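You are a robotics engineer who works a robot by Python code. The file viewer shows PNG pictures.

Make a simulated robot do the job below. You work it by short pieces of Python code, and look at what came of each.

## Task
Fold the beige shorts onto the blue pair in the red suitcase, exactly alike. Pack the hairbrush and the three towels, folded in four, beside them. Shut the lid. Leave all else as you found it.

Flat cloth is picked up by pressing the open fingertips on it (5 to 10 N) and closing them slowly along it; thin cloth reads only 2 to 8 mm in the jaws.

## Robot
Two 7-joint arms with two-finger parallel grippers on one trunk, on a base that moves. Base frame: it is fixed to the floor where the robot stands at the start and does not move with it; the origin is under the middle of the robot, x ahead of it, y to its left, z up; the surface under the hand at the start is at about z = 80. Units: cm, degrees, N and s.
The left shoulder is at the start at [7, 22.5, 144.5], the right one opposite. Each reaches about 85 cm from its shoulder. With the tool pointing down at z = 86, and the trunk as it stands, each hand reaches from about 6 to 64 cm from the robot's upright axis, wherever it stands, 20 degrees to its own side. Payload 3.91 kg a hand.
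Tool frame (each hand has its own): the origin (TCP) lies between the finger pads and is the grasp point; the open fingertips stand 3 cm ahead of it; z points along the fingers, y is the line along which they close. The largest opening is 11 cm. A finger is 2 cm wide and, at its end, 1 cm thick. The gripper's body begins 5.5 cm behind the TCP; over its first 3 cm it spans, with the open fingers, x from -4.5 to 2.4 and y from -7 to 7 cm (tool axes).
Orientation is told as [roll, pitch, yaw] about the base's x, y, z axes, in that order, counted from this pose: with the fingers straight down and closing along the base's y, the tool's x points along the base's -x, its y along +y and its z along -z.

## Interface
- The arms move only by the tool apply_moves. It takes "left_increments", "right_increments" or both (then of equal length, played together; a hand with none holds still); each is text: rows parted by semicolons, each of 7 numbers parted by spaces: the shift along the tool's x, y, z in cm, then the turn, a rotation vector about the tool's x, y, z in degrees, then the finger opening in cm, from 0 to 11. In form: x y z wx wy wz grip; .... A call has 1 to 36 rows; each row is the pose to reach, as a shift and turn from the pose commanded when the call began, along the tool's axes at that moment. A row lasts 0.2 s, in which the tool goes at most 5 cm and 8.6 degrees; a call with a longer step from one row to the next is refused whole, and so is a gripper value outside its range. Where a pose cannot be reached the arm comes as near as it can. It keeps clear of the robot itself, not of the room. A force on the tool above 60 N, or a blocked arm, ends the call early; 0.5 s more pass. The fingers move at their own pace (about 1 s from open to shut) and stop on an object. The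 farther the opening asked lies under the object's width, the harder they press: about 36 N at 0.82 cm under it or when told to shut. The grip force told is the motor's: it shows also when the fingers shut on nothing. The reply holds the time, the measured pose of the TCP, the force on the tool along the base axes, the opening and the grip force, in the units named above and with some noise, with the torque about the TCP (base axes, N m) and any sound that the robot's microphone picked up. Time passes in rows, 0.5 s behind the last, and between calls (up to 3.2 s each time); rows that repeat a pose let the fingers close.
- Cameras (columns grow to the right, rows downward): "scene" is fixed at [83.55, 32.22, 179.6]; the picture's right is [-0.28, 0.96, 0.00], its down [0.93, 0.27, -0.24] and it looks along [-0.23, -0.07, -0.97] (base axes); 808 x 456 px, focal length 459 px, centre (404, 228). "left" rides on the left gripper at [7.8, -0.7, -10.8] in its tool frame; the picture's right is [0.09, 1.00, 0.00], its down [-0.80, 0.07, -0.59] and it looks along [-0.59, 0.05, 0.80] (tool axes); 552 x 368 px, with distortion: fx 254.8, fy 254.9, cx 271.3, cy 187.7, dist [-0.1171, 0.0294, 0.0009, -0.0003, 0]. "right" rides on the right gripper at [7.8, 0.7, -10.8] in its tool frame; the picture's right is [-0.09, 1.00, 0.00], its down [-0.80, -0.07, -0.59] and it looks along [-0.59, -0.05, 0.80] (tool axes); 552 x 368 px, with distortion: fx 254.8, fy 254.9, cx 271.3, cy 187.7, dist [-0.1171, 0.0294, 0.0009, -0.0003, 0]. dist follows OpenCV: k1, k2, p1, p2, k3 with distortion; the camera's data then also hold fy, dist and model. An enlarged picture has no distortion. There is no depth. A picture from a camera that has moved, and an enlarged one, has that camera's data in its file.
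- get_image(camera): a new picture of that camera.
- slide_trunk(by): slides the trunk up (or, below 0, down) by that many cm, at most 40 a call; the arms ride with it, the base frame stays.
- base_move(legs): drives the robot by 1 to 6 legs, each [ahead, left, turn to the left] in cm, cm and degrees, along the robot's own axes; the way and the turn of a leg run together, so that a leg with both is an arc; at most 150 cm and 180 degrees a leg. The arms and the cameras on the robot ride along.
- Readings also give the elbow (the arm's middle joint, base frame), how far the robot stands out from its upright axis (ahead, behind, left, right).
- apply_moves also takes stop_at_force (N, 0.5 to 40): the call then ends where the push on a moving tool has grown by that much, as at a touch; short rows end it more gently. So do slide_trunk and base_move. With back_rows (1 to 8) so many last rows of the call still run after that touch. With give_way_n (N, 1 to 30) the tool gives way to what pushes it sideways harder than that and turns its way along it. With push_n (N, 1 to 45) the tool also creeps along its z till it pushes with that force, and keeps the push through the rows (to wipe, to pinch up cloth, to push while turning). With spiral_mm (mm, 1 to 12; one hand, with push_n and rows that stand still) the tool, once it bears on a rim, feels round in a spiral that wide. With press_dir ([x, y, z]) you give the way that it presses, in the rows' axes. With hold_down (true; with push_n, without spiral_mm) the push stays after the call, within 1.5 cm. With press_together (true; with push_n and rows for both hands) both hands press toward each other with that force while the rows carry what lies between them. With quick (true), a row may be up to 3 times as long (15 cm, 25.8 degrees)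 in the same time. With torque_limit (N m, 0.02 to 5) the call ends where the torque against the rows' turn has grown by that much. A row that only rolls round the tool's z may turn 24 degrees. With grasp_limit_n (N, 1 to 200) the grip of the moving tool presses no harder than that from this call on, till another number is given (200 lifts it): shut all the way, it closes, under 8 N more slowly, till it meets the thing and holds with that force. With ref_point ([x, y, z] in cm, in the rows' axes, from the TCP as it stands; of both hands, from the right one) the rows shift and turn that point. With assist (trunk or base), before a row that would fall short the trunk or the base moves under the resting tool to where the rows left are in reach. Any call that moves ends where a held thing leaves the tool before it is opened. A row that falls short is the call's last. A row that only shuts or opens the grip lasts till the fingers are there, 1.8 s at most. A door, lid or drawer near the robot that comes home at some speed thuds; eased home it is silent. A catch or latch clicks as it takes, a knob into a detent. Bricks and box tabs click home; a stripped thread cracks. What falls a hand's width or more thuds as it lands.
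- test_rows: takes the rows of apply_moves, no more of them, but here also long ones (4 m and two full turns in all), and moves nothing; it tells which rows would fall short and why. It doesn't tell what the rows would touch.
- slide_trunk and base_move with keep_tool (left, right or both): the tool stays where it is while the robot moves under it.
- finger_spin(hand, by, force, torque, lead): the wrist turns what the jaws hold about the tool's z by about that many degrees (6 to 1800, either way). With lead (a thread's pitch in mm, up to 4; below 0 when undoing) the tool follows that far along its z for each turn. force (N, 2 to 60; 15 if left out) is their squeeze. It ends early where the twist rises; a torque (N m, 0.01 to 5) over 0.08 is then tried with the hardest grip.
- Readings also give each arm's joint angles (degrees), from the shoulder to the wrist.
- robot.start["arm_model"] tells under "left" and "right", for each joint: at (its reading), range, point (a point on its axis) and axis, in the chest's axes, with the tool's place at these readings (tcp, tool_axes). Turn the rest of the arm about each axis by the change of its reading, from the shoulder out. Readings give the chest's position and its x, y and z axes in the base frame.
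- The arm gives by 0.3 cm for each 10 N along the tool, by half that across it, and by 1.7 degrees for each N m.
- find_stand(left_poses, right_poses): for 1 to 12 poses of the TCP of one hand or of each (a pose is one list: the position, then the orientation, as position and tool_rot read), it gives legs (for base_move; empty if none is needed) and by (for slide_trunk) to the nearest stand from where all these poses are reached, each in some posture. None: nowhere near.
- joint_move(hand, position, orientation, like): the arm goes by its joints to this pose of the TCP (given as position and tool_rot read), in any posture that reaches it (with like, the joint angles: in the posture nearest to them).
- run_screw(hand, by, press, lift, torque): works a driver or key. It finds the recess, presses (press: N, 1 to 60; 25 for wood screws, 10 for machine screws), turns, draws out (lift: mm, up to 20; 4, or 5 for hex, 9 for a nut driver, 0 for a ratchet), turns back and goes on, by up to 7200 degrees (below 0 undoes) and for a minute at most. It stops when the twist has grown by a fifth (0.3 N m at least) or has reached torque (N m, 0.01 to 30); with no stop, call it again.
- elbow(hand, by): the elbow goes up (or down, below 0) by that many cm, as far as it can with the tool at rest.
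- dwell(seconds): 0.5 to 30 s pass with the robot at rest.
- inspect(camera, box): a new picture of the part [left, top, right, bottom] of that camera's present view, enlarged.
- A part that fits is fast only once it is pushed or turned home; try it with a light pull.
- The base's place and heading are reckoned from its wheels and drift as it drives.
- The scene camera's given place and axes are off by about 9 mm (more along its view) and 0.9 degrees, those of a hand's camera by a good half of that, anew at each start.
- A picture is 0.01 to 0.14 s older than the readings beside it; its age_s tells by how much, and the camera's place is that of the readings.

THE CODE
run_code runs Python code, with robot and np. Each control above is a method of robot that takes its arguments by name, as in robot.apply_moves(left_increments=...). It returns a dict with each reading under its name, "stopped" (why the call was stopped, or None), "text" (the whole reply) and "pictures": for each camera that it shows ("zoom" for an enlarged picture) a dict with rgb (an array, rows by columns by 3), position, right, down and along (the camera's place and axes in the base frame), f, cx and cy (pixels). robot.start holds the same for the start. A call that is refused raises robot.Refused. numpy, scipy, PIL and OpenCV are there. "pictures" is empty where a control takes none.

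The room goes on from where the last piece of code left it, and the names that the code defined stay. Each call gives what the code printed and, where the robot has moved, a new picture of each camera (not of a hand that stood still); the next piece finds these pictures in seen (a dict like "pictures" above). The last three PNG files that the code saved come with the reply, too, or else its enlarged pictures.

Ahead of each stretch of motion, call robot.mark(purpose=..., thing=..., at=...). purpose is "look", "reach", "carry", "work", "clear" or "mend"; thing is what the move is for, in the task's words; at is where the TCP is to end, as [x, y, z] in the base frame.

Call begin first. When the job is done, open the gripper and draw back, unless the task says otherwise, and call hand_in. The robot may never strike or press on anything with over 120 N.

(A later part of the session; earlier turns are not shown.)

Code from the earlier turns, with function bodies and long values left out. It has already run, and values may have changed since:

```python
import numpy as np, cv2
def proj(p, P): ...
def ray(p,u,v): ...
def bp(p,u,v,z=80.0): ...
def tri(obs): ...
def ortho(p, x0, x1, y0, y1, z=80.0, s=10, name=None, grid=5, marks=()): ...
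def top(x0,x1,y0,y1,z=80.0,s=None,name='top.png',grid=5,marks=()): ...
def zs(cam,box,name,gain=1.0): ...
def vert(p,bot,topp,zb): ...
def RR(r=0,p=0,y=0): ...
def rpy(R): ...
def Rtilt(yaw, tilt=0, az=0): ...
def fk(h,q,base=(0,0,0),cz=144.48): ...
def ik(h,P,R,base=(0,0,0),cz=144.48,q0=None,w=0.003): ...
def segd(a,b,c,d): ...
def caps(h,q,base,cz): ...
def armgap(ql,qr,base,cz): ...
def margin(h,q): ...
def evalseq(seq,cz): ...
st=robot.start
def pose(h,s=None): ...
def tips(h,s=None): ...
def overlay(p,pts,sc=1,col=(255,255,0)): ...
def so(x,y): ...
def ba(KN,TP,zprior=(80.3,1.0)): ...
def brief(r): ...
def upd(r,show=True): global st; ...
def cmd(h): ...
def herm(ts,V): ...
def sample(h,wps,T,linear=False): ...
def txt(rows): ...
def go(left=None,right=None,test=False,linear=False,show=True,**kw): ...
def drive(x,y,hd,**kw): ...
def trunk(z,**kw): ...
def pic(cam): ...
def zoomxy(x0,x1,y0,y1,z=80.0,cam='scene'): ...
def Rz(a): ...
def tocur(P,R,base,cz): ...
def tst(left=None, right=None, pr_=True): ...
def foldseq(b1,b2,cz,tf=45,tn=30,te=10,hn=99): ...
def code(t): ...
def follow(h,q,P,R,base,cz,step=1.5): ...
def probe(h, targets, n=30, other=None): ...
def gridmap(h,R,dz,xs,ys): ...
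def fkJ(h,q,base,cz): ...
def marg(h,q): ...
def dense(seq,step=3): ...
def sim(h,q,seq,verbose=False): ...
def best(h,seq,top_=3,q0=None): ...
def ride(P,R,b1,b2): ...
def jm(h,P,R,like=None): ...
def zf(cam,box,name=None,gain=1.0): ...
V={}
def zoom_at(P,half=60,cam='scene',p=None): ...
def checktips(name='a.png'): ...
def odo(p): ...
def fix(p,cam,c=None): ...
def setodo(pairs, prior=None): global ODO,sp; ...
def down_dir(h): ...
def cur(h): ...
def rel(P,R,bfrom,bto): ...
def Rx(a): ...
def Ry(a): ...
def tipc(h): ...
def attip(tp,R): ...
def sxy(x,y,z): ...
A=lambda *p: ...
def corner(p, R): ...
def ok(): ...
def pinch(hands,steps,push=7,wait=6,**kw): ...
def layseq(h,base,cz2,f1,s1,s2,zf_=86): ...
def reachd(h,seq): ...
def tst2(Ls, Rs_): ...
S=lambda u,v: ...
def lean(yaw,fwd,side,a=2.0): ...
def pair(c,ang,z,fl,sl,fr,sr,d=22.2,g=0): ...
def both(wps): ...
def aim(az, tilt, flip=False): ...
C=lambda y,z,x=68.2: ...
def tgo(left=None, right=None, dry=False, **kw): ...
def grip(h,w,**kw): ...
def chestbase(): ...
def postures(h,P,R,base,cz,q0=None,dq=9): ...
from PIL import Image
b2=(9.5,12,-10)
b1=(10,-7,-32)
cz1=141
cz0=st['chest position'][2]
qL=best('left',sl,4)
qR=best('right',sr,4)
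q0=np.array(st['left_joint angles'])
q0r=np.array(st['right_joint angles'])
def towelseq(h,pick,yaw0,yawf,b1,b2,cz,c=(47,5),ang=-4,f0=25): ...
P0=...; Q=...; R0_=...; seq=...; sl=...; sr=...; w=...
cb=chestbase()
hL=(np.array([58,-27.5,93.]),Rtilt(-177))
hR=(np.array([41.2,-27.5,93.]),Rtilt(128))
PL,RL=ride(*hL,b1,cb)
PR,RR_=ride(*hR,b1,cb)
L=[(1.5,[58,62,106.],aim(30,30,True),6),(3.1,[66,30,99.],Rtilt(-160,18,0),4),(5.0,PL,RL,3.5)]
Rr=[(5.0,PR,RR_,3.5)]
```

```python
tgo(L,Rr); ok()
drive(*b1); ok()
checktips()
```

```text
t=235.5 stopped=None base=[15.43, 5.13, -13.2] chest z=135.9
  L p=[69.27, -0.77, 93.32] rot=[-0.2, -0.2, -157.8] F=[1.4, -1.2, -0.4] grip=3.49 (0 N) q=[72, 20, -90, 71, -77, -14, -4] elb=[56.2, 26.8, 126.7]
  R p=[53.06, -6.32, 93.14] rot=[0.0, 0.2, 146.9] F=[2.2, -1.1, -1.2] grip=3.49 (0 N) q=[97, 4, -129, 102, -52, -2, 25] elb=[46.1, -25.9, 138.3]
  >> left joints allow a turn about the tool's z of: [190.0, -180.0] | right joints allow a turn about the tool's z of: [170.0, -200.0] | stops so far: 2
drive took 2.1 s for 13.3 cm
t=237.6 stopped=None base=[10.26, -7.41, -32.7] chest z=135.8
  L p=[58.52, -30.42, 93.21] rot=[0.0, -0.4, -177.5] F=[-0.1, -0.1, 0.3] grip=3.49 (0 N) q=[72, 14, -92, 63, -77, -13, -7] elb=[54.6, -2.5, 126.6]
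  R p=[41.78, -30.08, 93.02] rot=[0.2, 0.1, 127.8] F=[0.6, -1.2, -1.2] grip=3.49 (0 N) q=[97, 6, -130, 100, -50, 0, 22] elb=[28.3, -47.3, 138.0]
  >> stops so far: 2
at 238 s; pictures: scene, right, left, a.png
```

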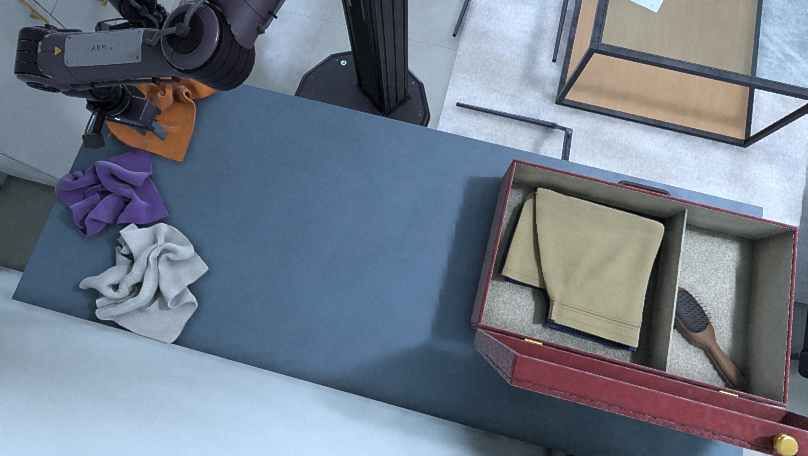

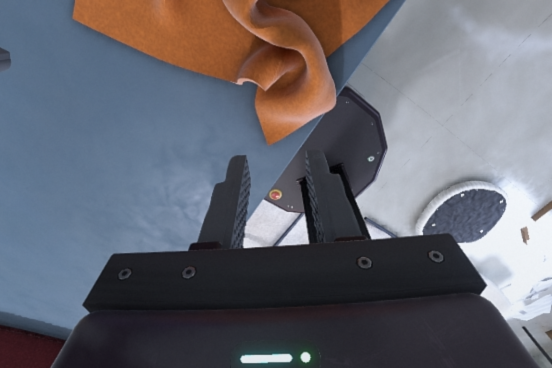

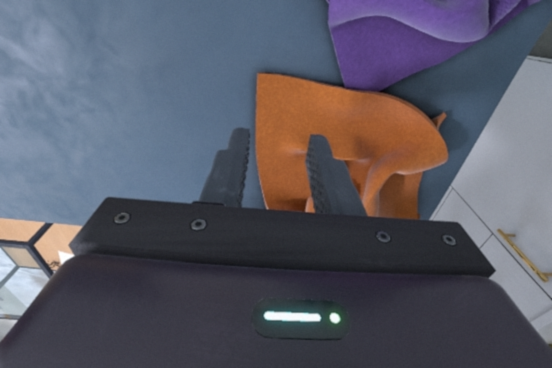

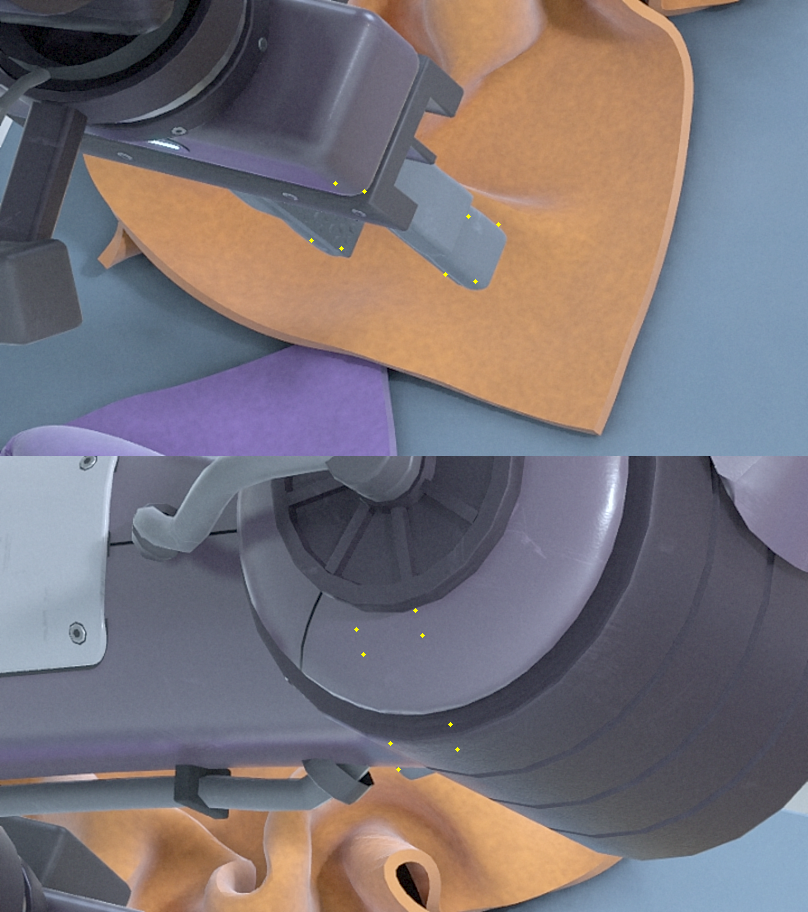

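```python
pl=pic('left'); pr=pic('right')
zl=zoom_at([59,-29.5,80.3],70,'left',pl); zr=zoom_at([42,-30,80.5],90,'right',pr)
a=ortho(zl,52,66,-36,-22,80.35,40,'a.png',1); b=ortho(zr,35,49,-37,-23,80.35,40,'b.png',1)
Image.fromarray(np.hstack([np.array(Image.open('a.png')),np.array(Image.open('b.png'))])).save('a.png')
Image.fromarray(zr['rgb']).save('b.png')
V['oL']=zl; V['oR']=zr
```

```text
at 238 s; pictures: a.png, b.png
```

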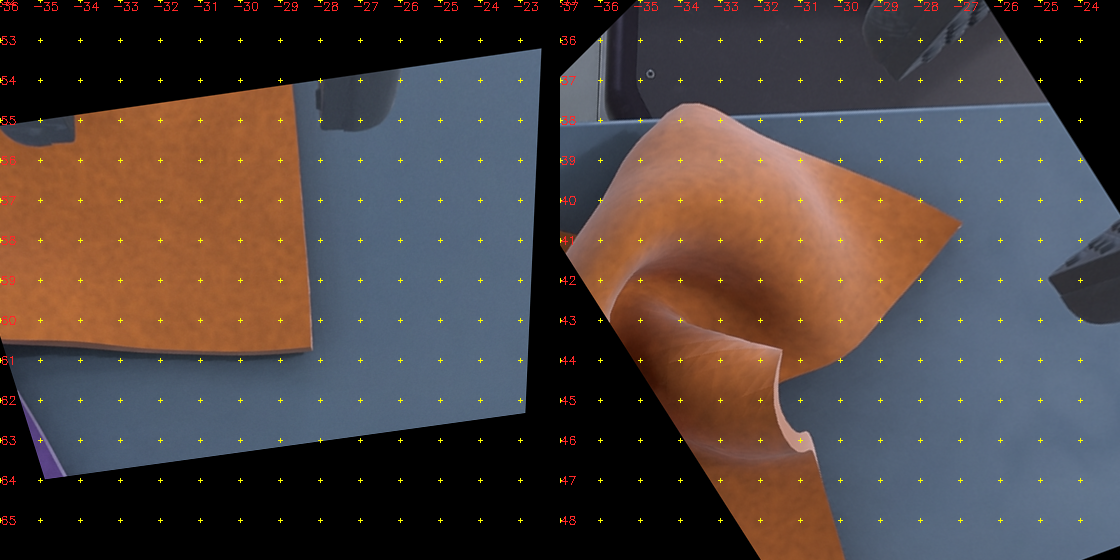

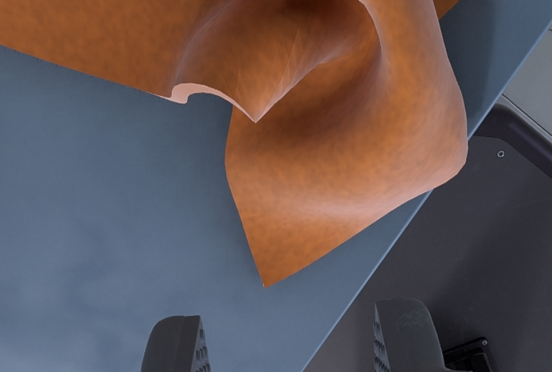

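```python
robot.mark(purpose='reach',thing='orange towel',at=[58.8,-29.8,83.3])
RL=Rtilt(-175.6); RR_=Rtilt(138)
tgo([(0.8,[58.8,-29.8,86.5],RL,3.5),(1.6,[58.8,-29.8,83.55],RL,3.5)],[(0.8,[41.3,-29.55,87],RR_,3.5),(1.6,[41.3,-29.55,83.55],RR_,3.5)]); ok()
pinch(['left','right'],[2.6,1.7,0.8,0],wait=5,grasp_limit_n=25)
```

```text
t=240.2 stopped=None base=[10.26, -7.39, -32.6] chest z=135.7
  L p=[58.85, -29.76, 83.67] rot=[-0.1, 0.2, -175.6] F=[0.2, -1.2, 1.0] grip=3.49 (0 N) q=[64, 8, -97, 48, -65, -12, -15] elb=[51.9, -4.4, 122.5]
  R p=[41.27, -29.65, 83.69] rot=[0.2, -0.1, 138.0] F=[0.0, -0.5, -2.4] grip=3.49 (0 N) q=[77, 7, -125, 85, -53, -10, -2] elb=[27.0, -47.4, 127.7]
  >> left joints allow a turn about the tool's z of: [190.0, -300.0] | right joints allow a turn about the tool's z of: [360.0, -180.0] | stops so far: 2
t=243.0 stopped=None base=[10.26, -7.39, -32.6] chest z=135.7
  L p=[58.92, -29.96, 83.34] rot=[0.2, -0.1, -175.4] F=[-0.5, -2.1, 7.6] grip=0.29 (26 N) q=[64, 7, -97, 46, -64, -11, -16] elb=[51.5, -4.9, 122.3]
  R p=[41.26, -29.78, 83.31] rot=[0.4, 0.1, 138.3] F=[-0.6, -2.4, 6.6] grip=0.47 (27 N) q=[76, 7, -125, 84, -52, -10, -3] elb=[27.0, -47.1, 127.4]
  >> left joints allow a turn about the tool's z of: [190.0, -300.0] | right joints allow a turn about the tool's z of: [360.0, -180.0] | stops so far: 2
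at 243 s; pictures: scene, right, left
```

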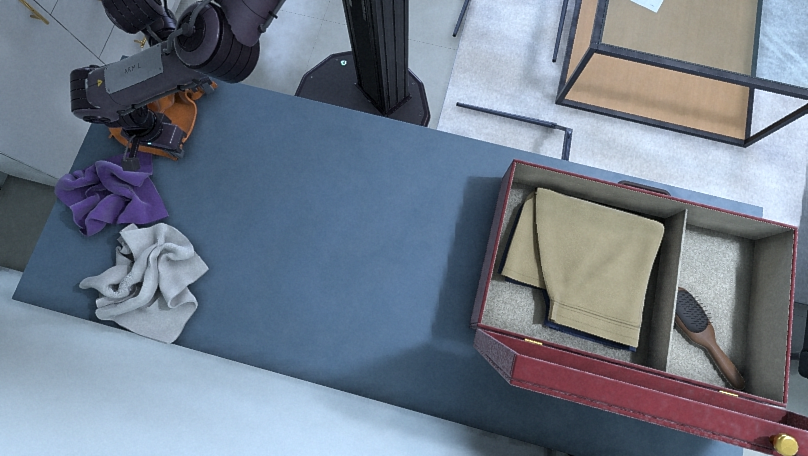

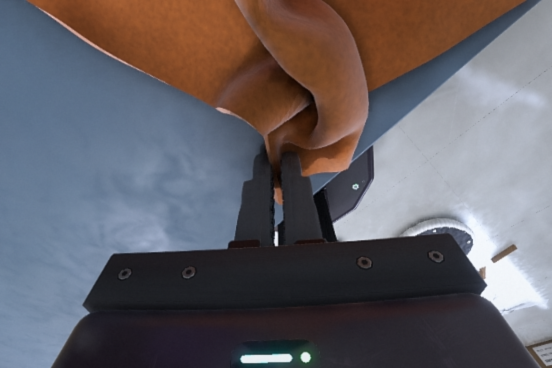

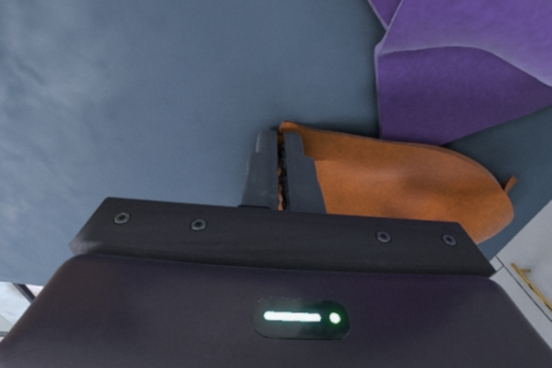

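```python
def pr2(c,ang,z,f,d,g=0,yl=-90,yr=-90):
    v=Rz(ang)@[0,d/2,0]; RL=lean(yl,f,0,ang); RRr=lean(yr,f,0,ang)
    return (attip(np.r_[c,z]+v,RL),RL,g),(attip(np.r_[c,z]-v,RRr),RRr,g)
robot.mark(purpose='carry',thing='orange towel',at=[52,-19,115])
L,Rr=both([(3.8,pr2((49,-28),-27,112,22,22))])
L=[(1.0,[58.2,-28.6,92],Rtilt(-168,3,-27),0)]+L; Rr=[(1.0,[41.0,-30.5,92],Rtilt(156,3,-27),0)]+Rr
tgo(L,Rr); ok()
z=zoom_at([48,-29,100],110); Image.fromarray(z['rgb']).save('a.png')
```

```text
t=248.0 stopped=None base=[10.26, -7.39, -32.6] chest z=135.8
  L p=[52.88, -17.62, 114.46] rot=[22.1, 0.1, -117.1] F=[-0.8, -1.5, -1.9] grip=0.29 (21 N) q=[123, 39, -116, 133, -72, -7, 96] elb=[55.0, 11.6, 148.4]
  R p=[42.93, -37.42, 114.43] rot=[22.0, 0.2, -117.2] F=[1.4, -1.4, -3.1] grip=0.50 (22 N) q=[130, 25, -123, 126, -58, -1, -89] elb=[16.6, -51.2, 152.8]
  >> left joints allow a turn about the tool's z of: [270.0, -80.0] | right joints allow a turn about the tool's z of: [260.0, -90.0] | stops so far: 2
at 249 s; pictures: scene, right, left, a.png
```

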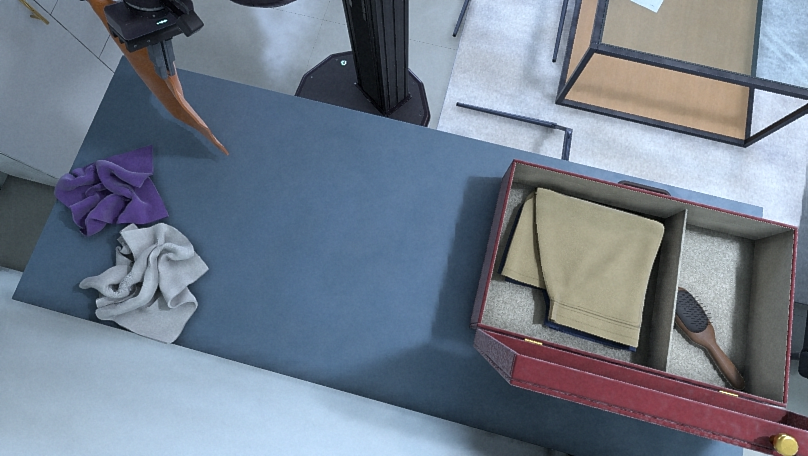

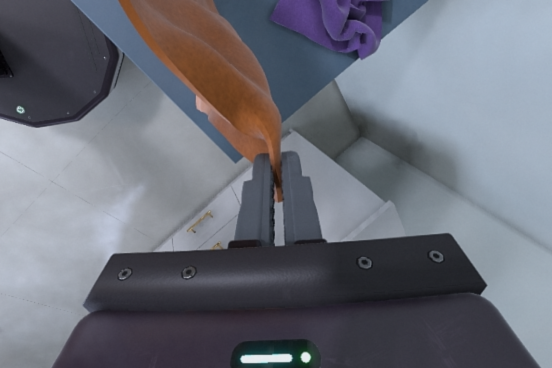

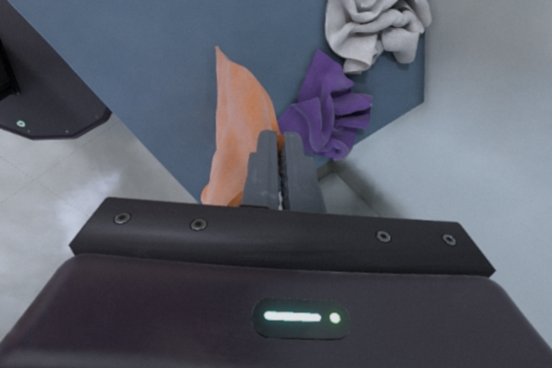

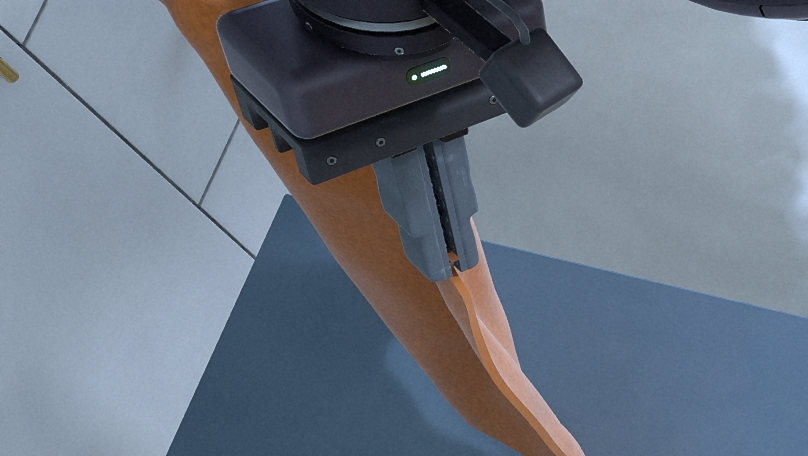

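```python
ps=pic('scene'); pl=pic('left'); pr=pic('right')
print(tri([(ps,229,155.5),(pl,217,46)]))
zr=zf('right',[100,0,400,200],'b.png',1.3)
zl=zf('left',[130,20,430,220],'c.png',1.0)
zs=zf('scene',[70,0,300,165],'a.png',1.3)
print(tipc('left'),tipc('right'))
```

```text
(array([ 56.57644087, -17.19831354,  82.22634639]), [np.float64(0.09217443561668232), np.float64(0.09217443561670571)])
[ 53.9938955  -18.19892823 112.        ] [ 44.0061045  -37.80107177 112.        ]
at 253 s; pictures: b.png, c.png, a.png
```

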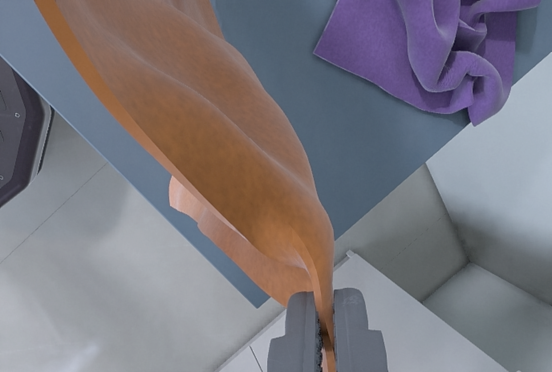

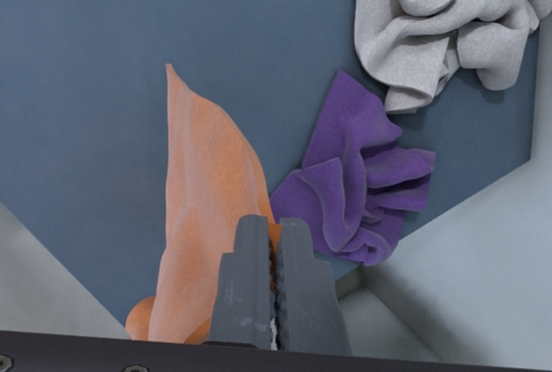

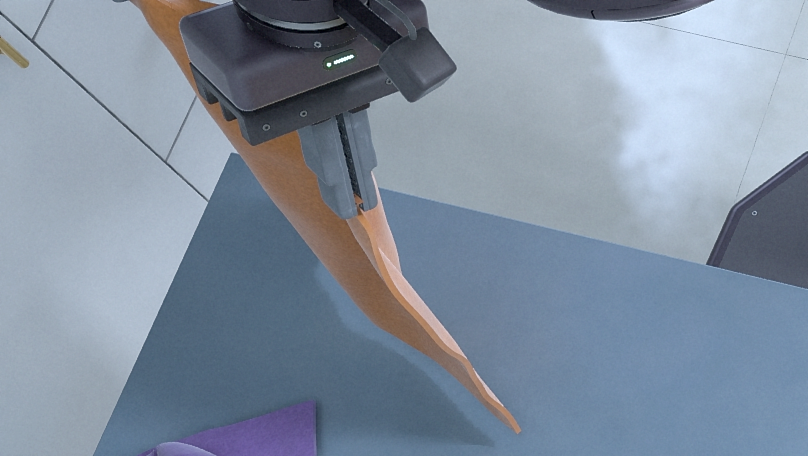

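```python
robot.mark(purpose='carry',thing='orange towel',at=[53,18,114])
b2=(8.8,11.5,-10)
drive(*b2); ok()
z=zoom_at((tipc('left')+tipc('right'))/2-[0,0,10],130); Image.fromarray(z['rgb']).save('a.png')
print(tipc('left'),tipc('right'),st['chest position'])
```

```text
drive took 7.0 s for 19.1 cm
t=255.0 stopped=None base=[8.21, 12.27, -8.9] chest z=136.1
  L p=[51.07, 19.38, 114.67] rot=[22.3, 0.1, -93.4] F=[-1.3, -1.6, -2.2] grip=0.29 (21 N) q=[124, 48, -119, 135, -70, -9, 89] elb=[39.9, 51.3, 146.8]
  R p=[49.87, -2.39, 114.62] rot=[22.2, 0.6, -93.4] F=[1.5, -0.6, -1.5] grip=0.50 (22 N) q=[128, 17, -120, 122, -59, 0, -84] elb=[33.9, -21.9, 153.1]
  >> stops so far: 2
[ 52.20665206  19.31732335 111.89437507] [ 51.00325218  -2.42818975 111.84254054] [7.65, 7.99, 136.12]
at 256 s; pictures: scene, right, left, a.png
```

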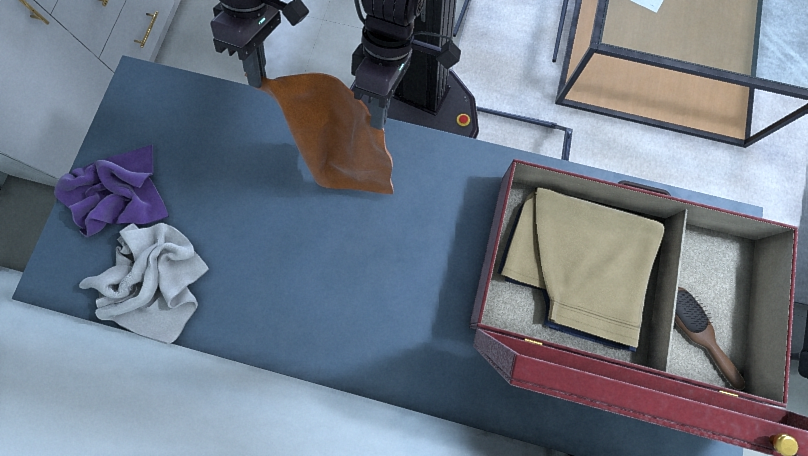

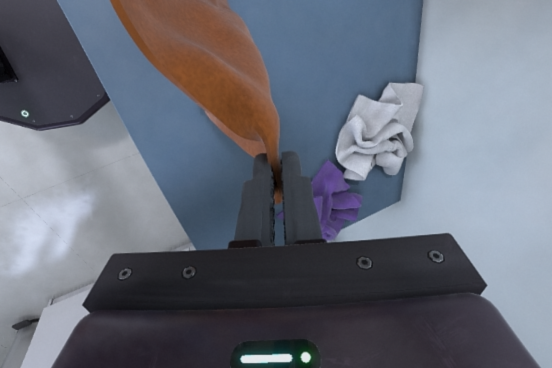

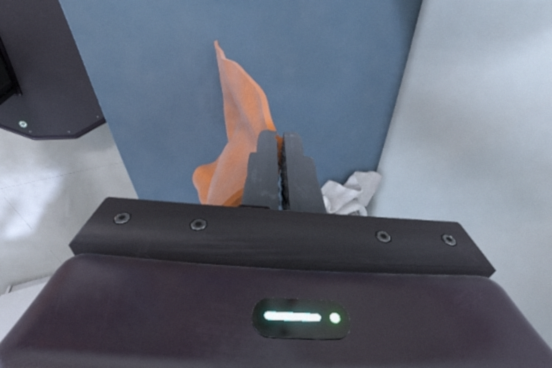

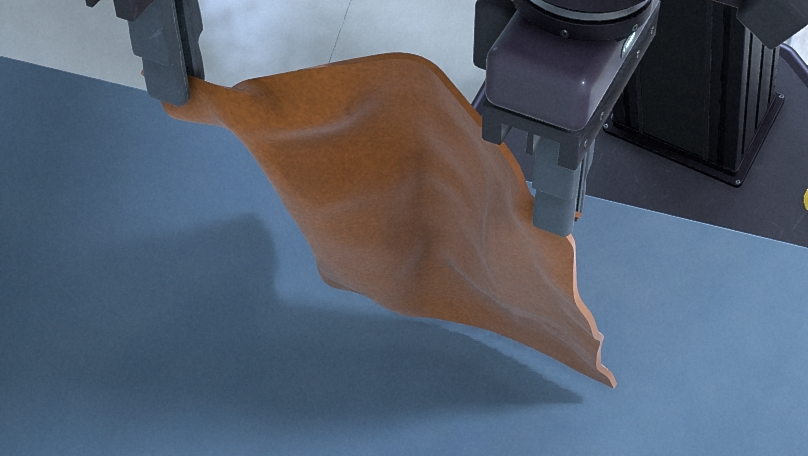

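```python
robot.mark(purpose='work',thing='orange towel',at=[50,21,114])
L,Rr=both([(1.2,pr2((51,8.4),-3,112,20,26))])
tgo(L,Rr); ok()
z=zoom_at((tipc('left')+tipc('right'))/2-[0,0,10],130); Image.fromarray((255*(z['rgb']/255.)**0.7).astype(np.uint8)).save('a.png')
```

```text
t=257.9 stopped=None base=[8.4, 12.19, -8.7] chest z=136.1
  L p=[50.9, 21.57, 114.58] rot=[19.8, -0.2, -93.2] F=[0.6, -2.5, -1.0] grip=0.29 (21 N) q=[124, 54, -120, 136, -71, -7, 85] elb=[38.3, 53.6, 145.8]
  R p=[49.36, -4.06, 114.56] rot=[19.9, 0.1, -92.7] F=[0.5, 0.3, -2.7] grip=0.50 (22 N) q=[129, 21, -121, 124, -60, 2, -87] elb=[33.0, -23.6, 153.1]
  >> left joints allow a turn about the tool's z of: [270.0, -80.0] | right joints allow a turn about the tool's z of: [270.0, -90.0] | stops so far: 2
at 258 s; pictures: scene, right, left, a.png
```

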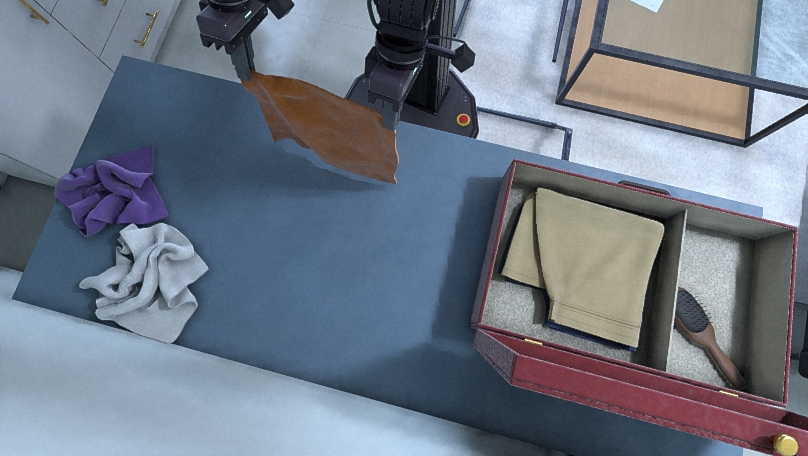

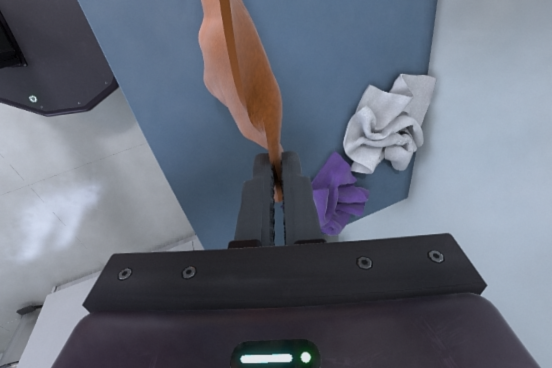

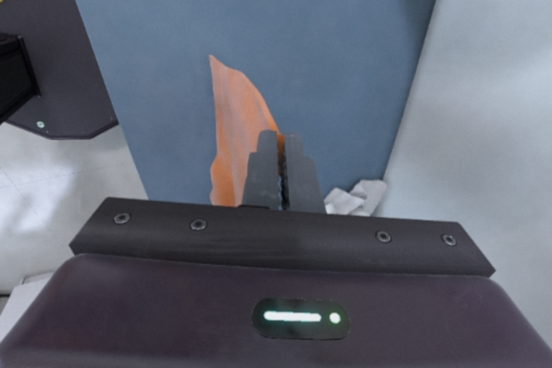

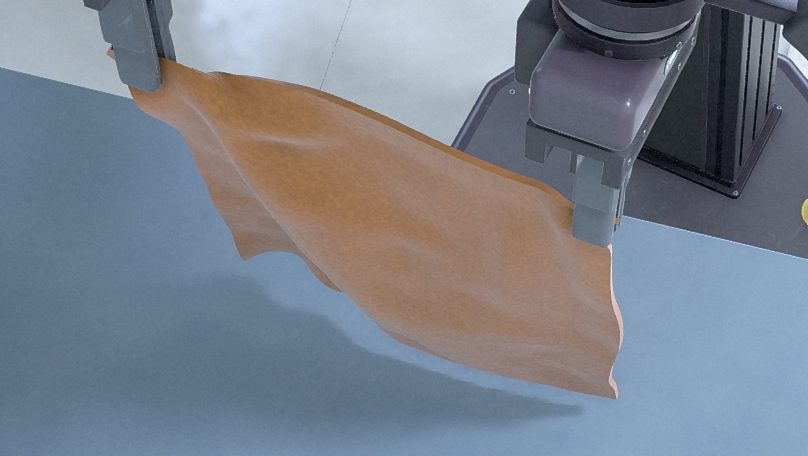

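```python
ps=pic('scene'); pl=pic('left')
print(tri([(ps,396.5,183),(pl,210,55)]))
robot.mark(purpose='work',thing='orange towel',at=[63,21,95])
d=26.6
L,Rr=both([(0.8,pr2((54.5,8.2),-3,108.8,17,d)),(1.7,pr2((63,7.8),-3,101,14,d)),(2.7,pr2((70,7.4),-3,94.5,15,d)),(3.8,pr2((64,7.7),-3,92,28,d))])
tgo(L,Rr); ok()
z=top(44,78,-14,30,z=80.4,name='a.png')
```

```text
(array([51.75931974, 21.72999655, 82.44465205]), [np.float64(0.397772730010633), np.float64(0.3977727300106336)])
t=266.4 stopped=None base=[8.4, 12.19, -8.7] chest z=136.1
  L p=[63.65, 21.41, 94.24] rot=[27.5, -0.3, -92.6] F=[-0.4, -1.7, -1.0] grip=0.29 (21 N) q=[90, 41, -126, 100, -38, -29, 58] elb=[44.7, 48.1, 134.5]
  R p=[62.02, -4.97, 94.31] rot=[27.8, 0.0, -93.0] F=[1.4, -0.8, -2.3] grip=0.50 (22 N) q=[90, 16, -125, 88, -45, -24, -116] elb=[39.7, -22.2, 134.8]
  >> left joints allow a turn about the tool's z of: [250.0, -280.0] | right joints allow a turn about the tool's z of: [360.0, -70.0] | stops so far: 2
at 267 s; pictures: scene, right, left, a.png
```

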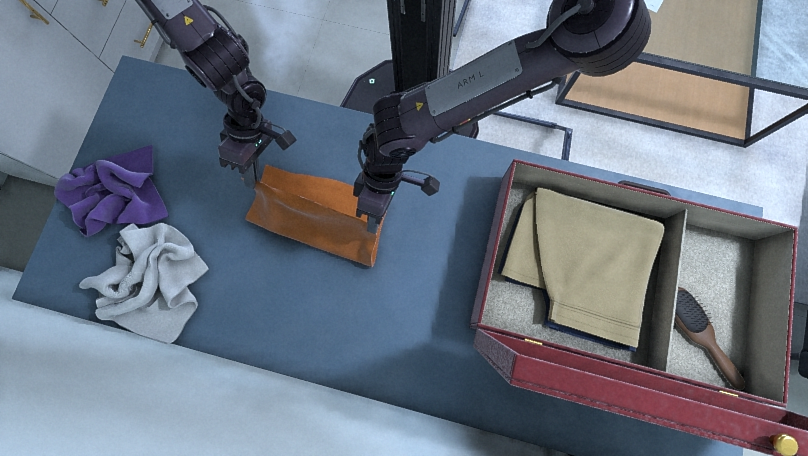

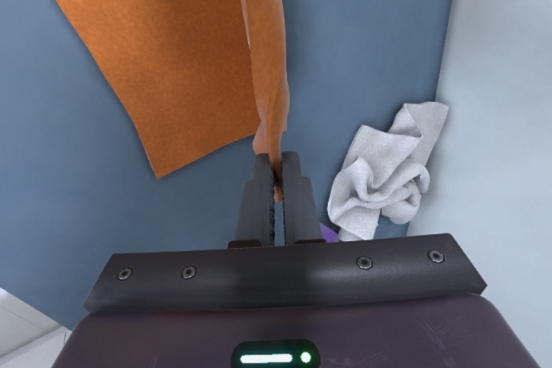

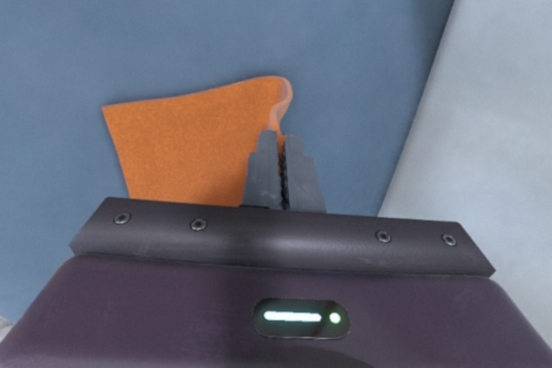

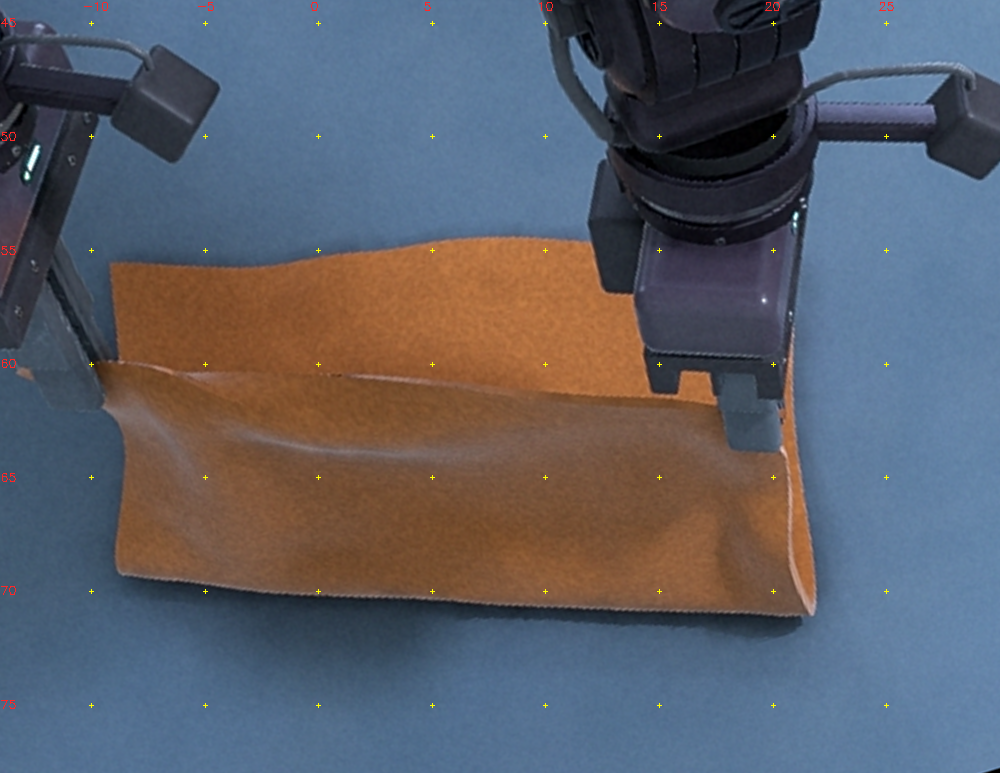

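```python
pl=pic('left'); pr=pic('right')
print('L',bp(pl,103,106,80.35),bp(pl,200,92,80.35),bp(pl,130,195,80.35)); print('R',bp(pr,157,179,80.35),bp(pr,250,137,80.35),bp(pr,60,5,80.35))
print(tipc('left'),tipc('right'))
zl=zoom_at(tips('left').mean(0),35); zr=zoom_at(tips('right').mean(0),35)
g=lambda im:(255*(im/255.)**0.7).astype(np.uint8)
Image.fromarray(np.vstack([g(overlay(zl,tips('left'))),g(overlay(zr,tips('right')))])).save('a.png')
a=zf('left',[220,90,340,210]); b=zf('right',[220,110,340,230])
Image.fromarray(np.hstack([g(a['rgb']),g(b['rgb'])])).save('b.png')
```

```text
L [54.88091578 21.6514216  80.35      ] [62.90100229 21.75564208 80.35      ] [54.60984897 12.41218533 80.35      ]
R [55.75000075 -8.88316327 80.35      ] [66.0565503  -8.14305427 80.35      ] [54.80998432  5.97959653 80.35      ]
[64.69606822 20.98177281 92.        ] [63.30393178 -5.58177281 92.        ]
at 267 s; pictures: a.png, b.png
```

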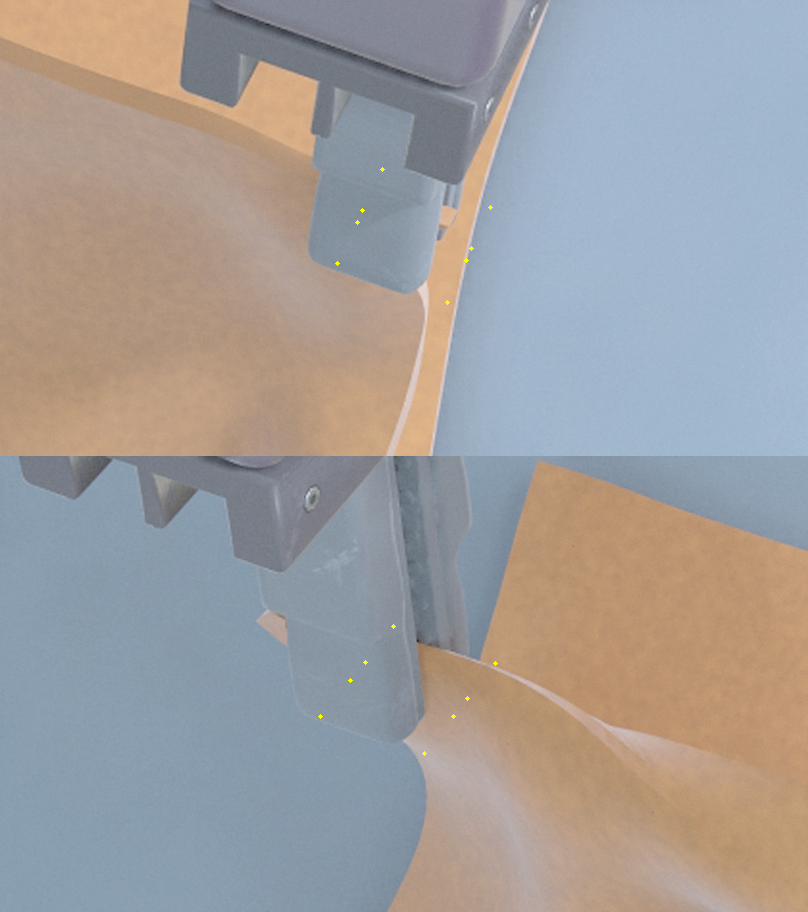

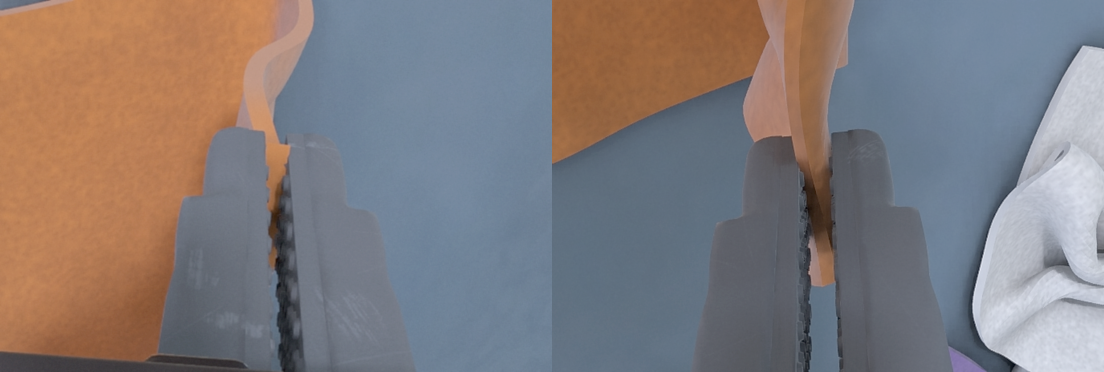

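```python
cb=chestbase(); print(cb)
def packseq(yaw,cz,c=(62.5,6.5),cz0=136.1,fw=8):
    E=lambda tp,f,s,z=cz:(attip(tp,lean(yaw,f,s)),lean(yaw,f,s),cb,z)
    return [E([c[0],c[1],98],0,0,cz0),E([c[0],c[1],88],0,0),E([c[0],c[1],80.6],0,0),E([c[0],c[1]+1,97],5,8),E([58,35,109],10,25),E([52,65,109],10,40),E([49,92,108],fw,55),E([49,97,97],fw,50),E([49,92,89],fw,35),E([49,87.3,84],fw,20),E([49,87.3,96],fw,30)]
qL=np.array(st['left_joint angles'])
for yaw in (0,-180):
  for cz in (122,127):
    R_=lean(-90,42,0,1.6)
    pre=[cur('left')[:2]+(cb,136.1),(attip([56.5,20,82.4],R_),R_,cb,136.1),(attip([53,20,86],R_),R_,cb,136.1)]
    print(yaw,cz); print(sim('left',qL,pre+packseq(yaw,cz),True)[0])
```

```text
(7.750000000000001, 7.95, -8.7)
0 122
     [63.3 21.1 94.6] [  91.   42. -127.  101.  -40.  -30.   58.] 20 j3 elb [ 44.  44. 135.]
     [54.5 19.9 84.6] [  75.   32. -140.  101.  -10.  -61.   57.] 7 j3 elb [ 45.  40. 128.]
     [51.  19.9 88.2] [  78.   37. -140.  112.  -12.  -67.   57.] 7 j3 elb [ 44.  42. 130.]
     [ 62.5   6.5 101. ] [ 79.  15. -89.  67. -84.  -9. 151.] 0 j5 elb [ 48.  31. 131.]
     [62.5  6.5 91. ] [ 87.  16. -95.  71. -84.  -1. 156.] 0 j5 elb [ 48.  31. 120.]
     [62.5  6.5 83.6] [ 80.  14. -99.  66. -76.  -4. 152.] 8 j5 elb [ 48.  30. 117.]
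     [ 62.3   7.1 100. ] [ 108.   11. -111.   78.  -84.   14.  165.] 0 j5 elb [ 47.  28. 131.]
     [ 57.6  33.7 111.7] [ 150.   34. -144.  112.  -84.   21.  156.] 0 j5 elb [ 34.  42. 144.]
(-13.7, 'reach', '45/77')
0 127
     [63.3 21.1 94.6] [  91.   42. -127.  101.  -40.  -30.   58.] 20 j3 elb [ 44.  44. 135.]
     [54.5 19.9 84.6] [  75.   32. -140.  101.  -10.  -61.   57.] 7 j3 elb [ 45.  40. 128.]
     [51.  19.9 88.2] [  78.   37. -140.  112.  -12.  -67.   57.] 7 j3 elb [ 44.  42. 130.]
     [ 62.5   6.5 101. ] [ 79.  15. -89.  67. -84.  -9. 151.] 0 j5 elb [ 48.  31. 131.]
     [62.5  6.5 91. ] [ 78.  15. -89.  66. -83.  -9. 151.] 1 j5 elb [ 47.  31. 121.]
     [62.5  6.5 83.6] [ 72.  12. -94.  58. -74. -11. 146.] 10 j5 elb [ 47.  29. 118.]
     [ 62.3   7.1 100. ] [ 100.   11. -107.   76.  -84.    6.  164.] 0 j5 elb [ 48.  29. 131.]
     [ 57.6  33.7 111.7] [ 141.   37. -141.  113.  -84.   13.  160.] 0 j5 elb [ 37.  44. 145.]
(-11.6, 'reach', '44/76')
-180 122
     [63.3 21.1 94.6] [  91.   42. -127.  101.  -40.  -30.   58.] 20 j3 elb [ 44.  44. 135.]
     [54.5 19.9 84.6] [  75.   32. -140.  101.  -10.  -61.   57.] 7 j3 elb [ 45.  40. 128.]
     [51.  19.9 88.2] [  78.   37. -140.  112.  -12.  -67.   57.] 7 j3 elb [ 44.  42. 130.]
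     [ 62.5   6.5 101. ] [ 105.    7. -134.   77.  -51.   23.   -7.] 13 j3 elb [ 47.  27. 143.]
     [62.5  6.5 91. ] [ 110.    8. -132.   80.  -54.   26.   -6.] 15 j3 elb [ 47.  28. 131.]
     [62.5  6.5 83.6] [ 101.    5. -135.   74.  -49.   21.   -7.] 12 j3 elb [ 48.  26. 126.]
     [ 62.3   7.1 100. ] [ 122.    4. -131.   83.  -65.   30.   -5.] 16 j3 elb [ 44.  26. 137.]
     [ 57.6  33.7 111.7] [ 152.   31. -147.  112.  -81.   23.  -24.] 0 j3 elb [ 34.  42. 144.]
(-13.7, 'reach', '45/77')
-180 127
     [63.3 21.1 94.6] [  91.   42. -127.  101.  -40.  -30.   58.] 20 j3 elb [ 44.  44. 135.]
     [54.5 19.9 84.6] [  75.   32. -140.  101.  -10.  -61.   57.] 7 j3 elb [ 45.  40. 128.]
     [51.  19.9 88.2] [  78.   37. -140.  112.  -12.  -67.   57.] 7 j3 elb [ 44.  42. 130.]
     [ 62.5   6.5 101. ] [ 105.    7. -134.   77.  -51.   23.   -7.] 13 j3 elb [ 47.  27. 143.]
     [62.5  6.5 91. ] [ 104.    6. -134.   76.  -51.   23.   -7.] 13 j3 elb [ 47.  27. 133.]
     [62.5  6.5 83.6] [  94.    3. -138.   68.  -46.   20.   -8.] 9 j3 elb [ 48.  25. 128.]
     [ 62.3   7.1 100. ] [ 116.    4. -132.   82.  -62.   25.   -4.] 15 j3 elb [ 45.  25. 139.]
     [ 57.6  33.7 111.7] [ 145.   33. -147.  114.  -78.   16.  -19.] 0 j3 elb [ 36.  42. 147.]
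(-11.6, 'reach', '44/76')
at 267 s; pictures: none, as the robot has not moved
```

```python
def packseq(yaw,cz,c=(62.5,6.5),cz0=136.1,fw=8):
    E=lambda tp,f,s,z=cz0:(attip(tp,lean(yaw,f,s)),lean(yaw,f,s),cb,z)
    dz=cz0-cz
    return [E([c[0],c[1],90],0,0),E([c[0],c[1],80.6],0,0),E([c[0]+1,c[1]+2,97],5,0),E([66,35,108],18,8),E([60,66,109],15,25),E([49,96,98+dz],fw,50),E([49,96,98],fw,50,cz),E([49,92,89],fw,35,cz),E([49,87.3,84],fw,20,cz),E([49,87.3,92],fw,25,cz),E([49,87.3,92+dz],fw,25),E([58,62,104],15,15),E([66,30,100],10,0)]
for yaw in (0,-180):
  for cz in (125,):
    R_=lean(-90,42,0,1.6)
    pre=[cur('left')[:2]+(cb,136.1),(attip([56.5,20,82.4],R_),R_,cb,136.1),(attip([53,20,86],R_),R_,cb,136.1)]
    print(yaw,cz); print(sim('left',qL,pre+packseq(yaw,cz),True)[0])
```

```text
0 125
     [63.3 21.1 94.6] [  91.   42. -127.  101.  -40.  -30.   58.] 20 j3 elb [ 44.  44. 135.]
     [54.5 19.9 84.6] [  75.   32. -140.  101.  -10.  -61.   57.] 7 j3 elb [ 45.  40. 128.]
     [51.  19.9 88.2] [  78.   37. -140.  112.  -12.  -67.   57.] 7 j3 elb [ 44.  42. 130.]
     [62.5  6.5 93. ] [ 60.  11. -67.  54. -84. -33. 136.] 0 j5 elb [ 45.  29. 122.]
     [62.5  6.5 83.6] [ 55.   5. -73.  37. -67. -30. 121.] 17 j5 elb [ 43.  26. 120.]
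     [ 63.2   8.5 100. ] [ 74.  20. -82.  71. -84. -19. 150.] 0 j5 elb [ 47.  33. 128.]
     [ 65.1  34.6 110.8] [ 90.  61. -91. 100. -84. -19. 140.] 0 j5 elb [ 38.  52. 136.]
     [ 59.3  64.7 111.6] [ 95.  89. -96.  88. -78. -27. 100.] 6 j5 elb [ 25.  58. 136.]
     [ 48.8  93.7 111. ] [  86.   93. -104.   52.  -45.  -29.   59.] 39 j5 elb [ 23.  59. 136.]
     [48.8 93.7 99.9] [  86.   93. -104.   52.  -45.  -29.   59.] 39 j5 elb [ 23.  59. 125.]
     [48.7 90.3 91.4] [  79.   87. -112.   46.  -44.   -8.   69.] 35 j3 elb [ 26.  58. 124.]
     [48.6 86.3 86.8] [  74.   83. -114.   41.  -44.   12.   73.] 31 j4 elb [ 27.  58. 123.]
     [48.7 86.  94.7] [  89.   94. -104.   53.  -59.   -9.   63.] 25 j5 elb [ 23.  59. 125.]
     [ 48.7  86.  105.8] [  89.   94. -104.   53.  -59.   -9.   63.] 25 j5 elb [ 23.  59. 136.]
     [ 57.3  61.2 106.8] [  94.   93. -102.   94.  -70.  -18.  101.] 14 j5 elb [ 23.  59. 136.]
     [ 65.5  30.  103. ] [  88.   54. -101.   91.  -71.   -9.  137.] 13 j5 elb [ 40.  49. 135.]
(0.0, 'j5', '14/100')
-180 125
     [63.3 21.1 94.6] [  91.   42. -127.  101.  -40.  -30.   58.] 20 j3 elb [ 44.  44. 135.]
     [54.5 19.9 84.6] [  75.   32. -140.  101.  -10.  -61.   57.] 7 j3 elb [ 45.  40. 128.]
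     [51.  19.9 88.2] [  78.   37. -140.  112.  -12.  -67.   57.] 7 j3 elb [ 44.  42. 130.]
     [62.5  6.5 93. ] [  96.    1. -141.   69.  -42.   22.   -5.] 6 j3 elb [ 48.  24. 138.]
     [62.5  6.5 83.6] [  81.   -4. -146.   52.  -37.   22.   -7.] 1 j3 elb [ 46.  21. 130.]
     [ 63.2   8.5 100. ] [ 107.    8. -139.   82.  -45.   18.   -3.] 8 j3 elb [ 47.  27. 144.]
     [ 65.1  34.6 110.8] [ 131.   48. -147.  105.  -58.   -0.  -29.] 0 j3 elb [ 38.  48. 149.]
     [ 59.3  64.7 111.6] [ 144.   88. -147.   88.  -77.  -26.  -79.] 0 j3 elb [ 25.  58. 137.]
     [ 48.8  93.7 111. ] [ 136.   99. -140.   52.  -44.  -38. -134.] 7 j3 elb [ 21.  59. 133.]
     [48.8 93.7 99.9] [ 136.   99. -140.   52.  -44.  -38. -134.] 7 j3 elb [ 21.  59. 122.]
     [48.7 90.3 91.4] [ 109.   86. -147.   47.  -43.   -5. -106.] 0 j3 elb [ 26.  58. 125.]
     [48.6 86.3 86.8] [  97.   82. -147.   44.  -38.   16.  -98.] 0 j3 elb [ 28.  57. 124.]
     [48.7 86.  94.7] [ 125.   96. -134.   52.  -61.  -15. -122.] 13 j3 elb [ 22.  59. 123.]
     [ 48.7  86.  105.8] [ 125.   96. -134.   52.  -61.  -15. -122.] 13 j3 elb [ 22.  59. 134.]
     [ 57.3  61.2 106.8] [ 131.   95. -135.   93.  -73.  -21.  -81.] 11 j5 elb [ 23.  59. 134.]
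     [ 65.5  30.  103. ] [ 108.   48. -131.   94.  -57.    2.  -35.] 16 j3 elb [ 42.  47. 142.]
(0.0, 'j3', '34/100')
at 267 s; pictures: none, as the robot has not moved
```

```python
robot.mark(purpose='work',thing='orange towel',at=[54.8,20,84.6])
d=26.7
L,Rr=both([(0.7,pr2((59.8,7.1),0,87.2,38,d)),(1.6,pr2((56.8,6.6),1.6,82.4,42,d))])
tgo(L,Rr); ok()
z=top(44,78,-14,30,z=80.6,name='a.png')
```

```text
t=269.7 stopped=None base=[8.4, 12.19, -8.7] chest z=136.2
  L p=[54.7, 20.2, 84.25] rot=[41.5, -0.1, -88.2] F=[0.8, -3.0, -1.2] grip=0.29 (21 N) q=[74, 31, -140, 99, -10, -60, 58] elb=[45.4, 43.5, 127.0]
  R p=[55.33, -6.34, 84.4] rot=[41.6, 0.0, -88.5] F=[3.0, -0.3, -3.3] grip=0.50 (22 N) q=[73, 23, -134, 92, -8, -49, -142] elb=[36.4, -25.7, 126.5]
  >> left joints allow a turn about the tool's z of: [260.0, -270.0] | right joints allow a turn about the tool's z of: [360.0, -40.0] | stops so far: 2
at 270 s; pictures: scene, right, left, a.png
```

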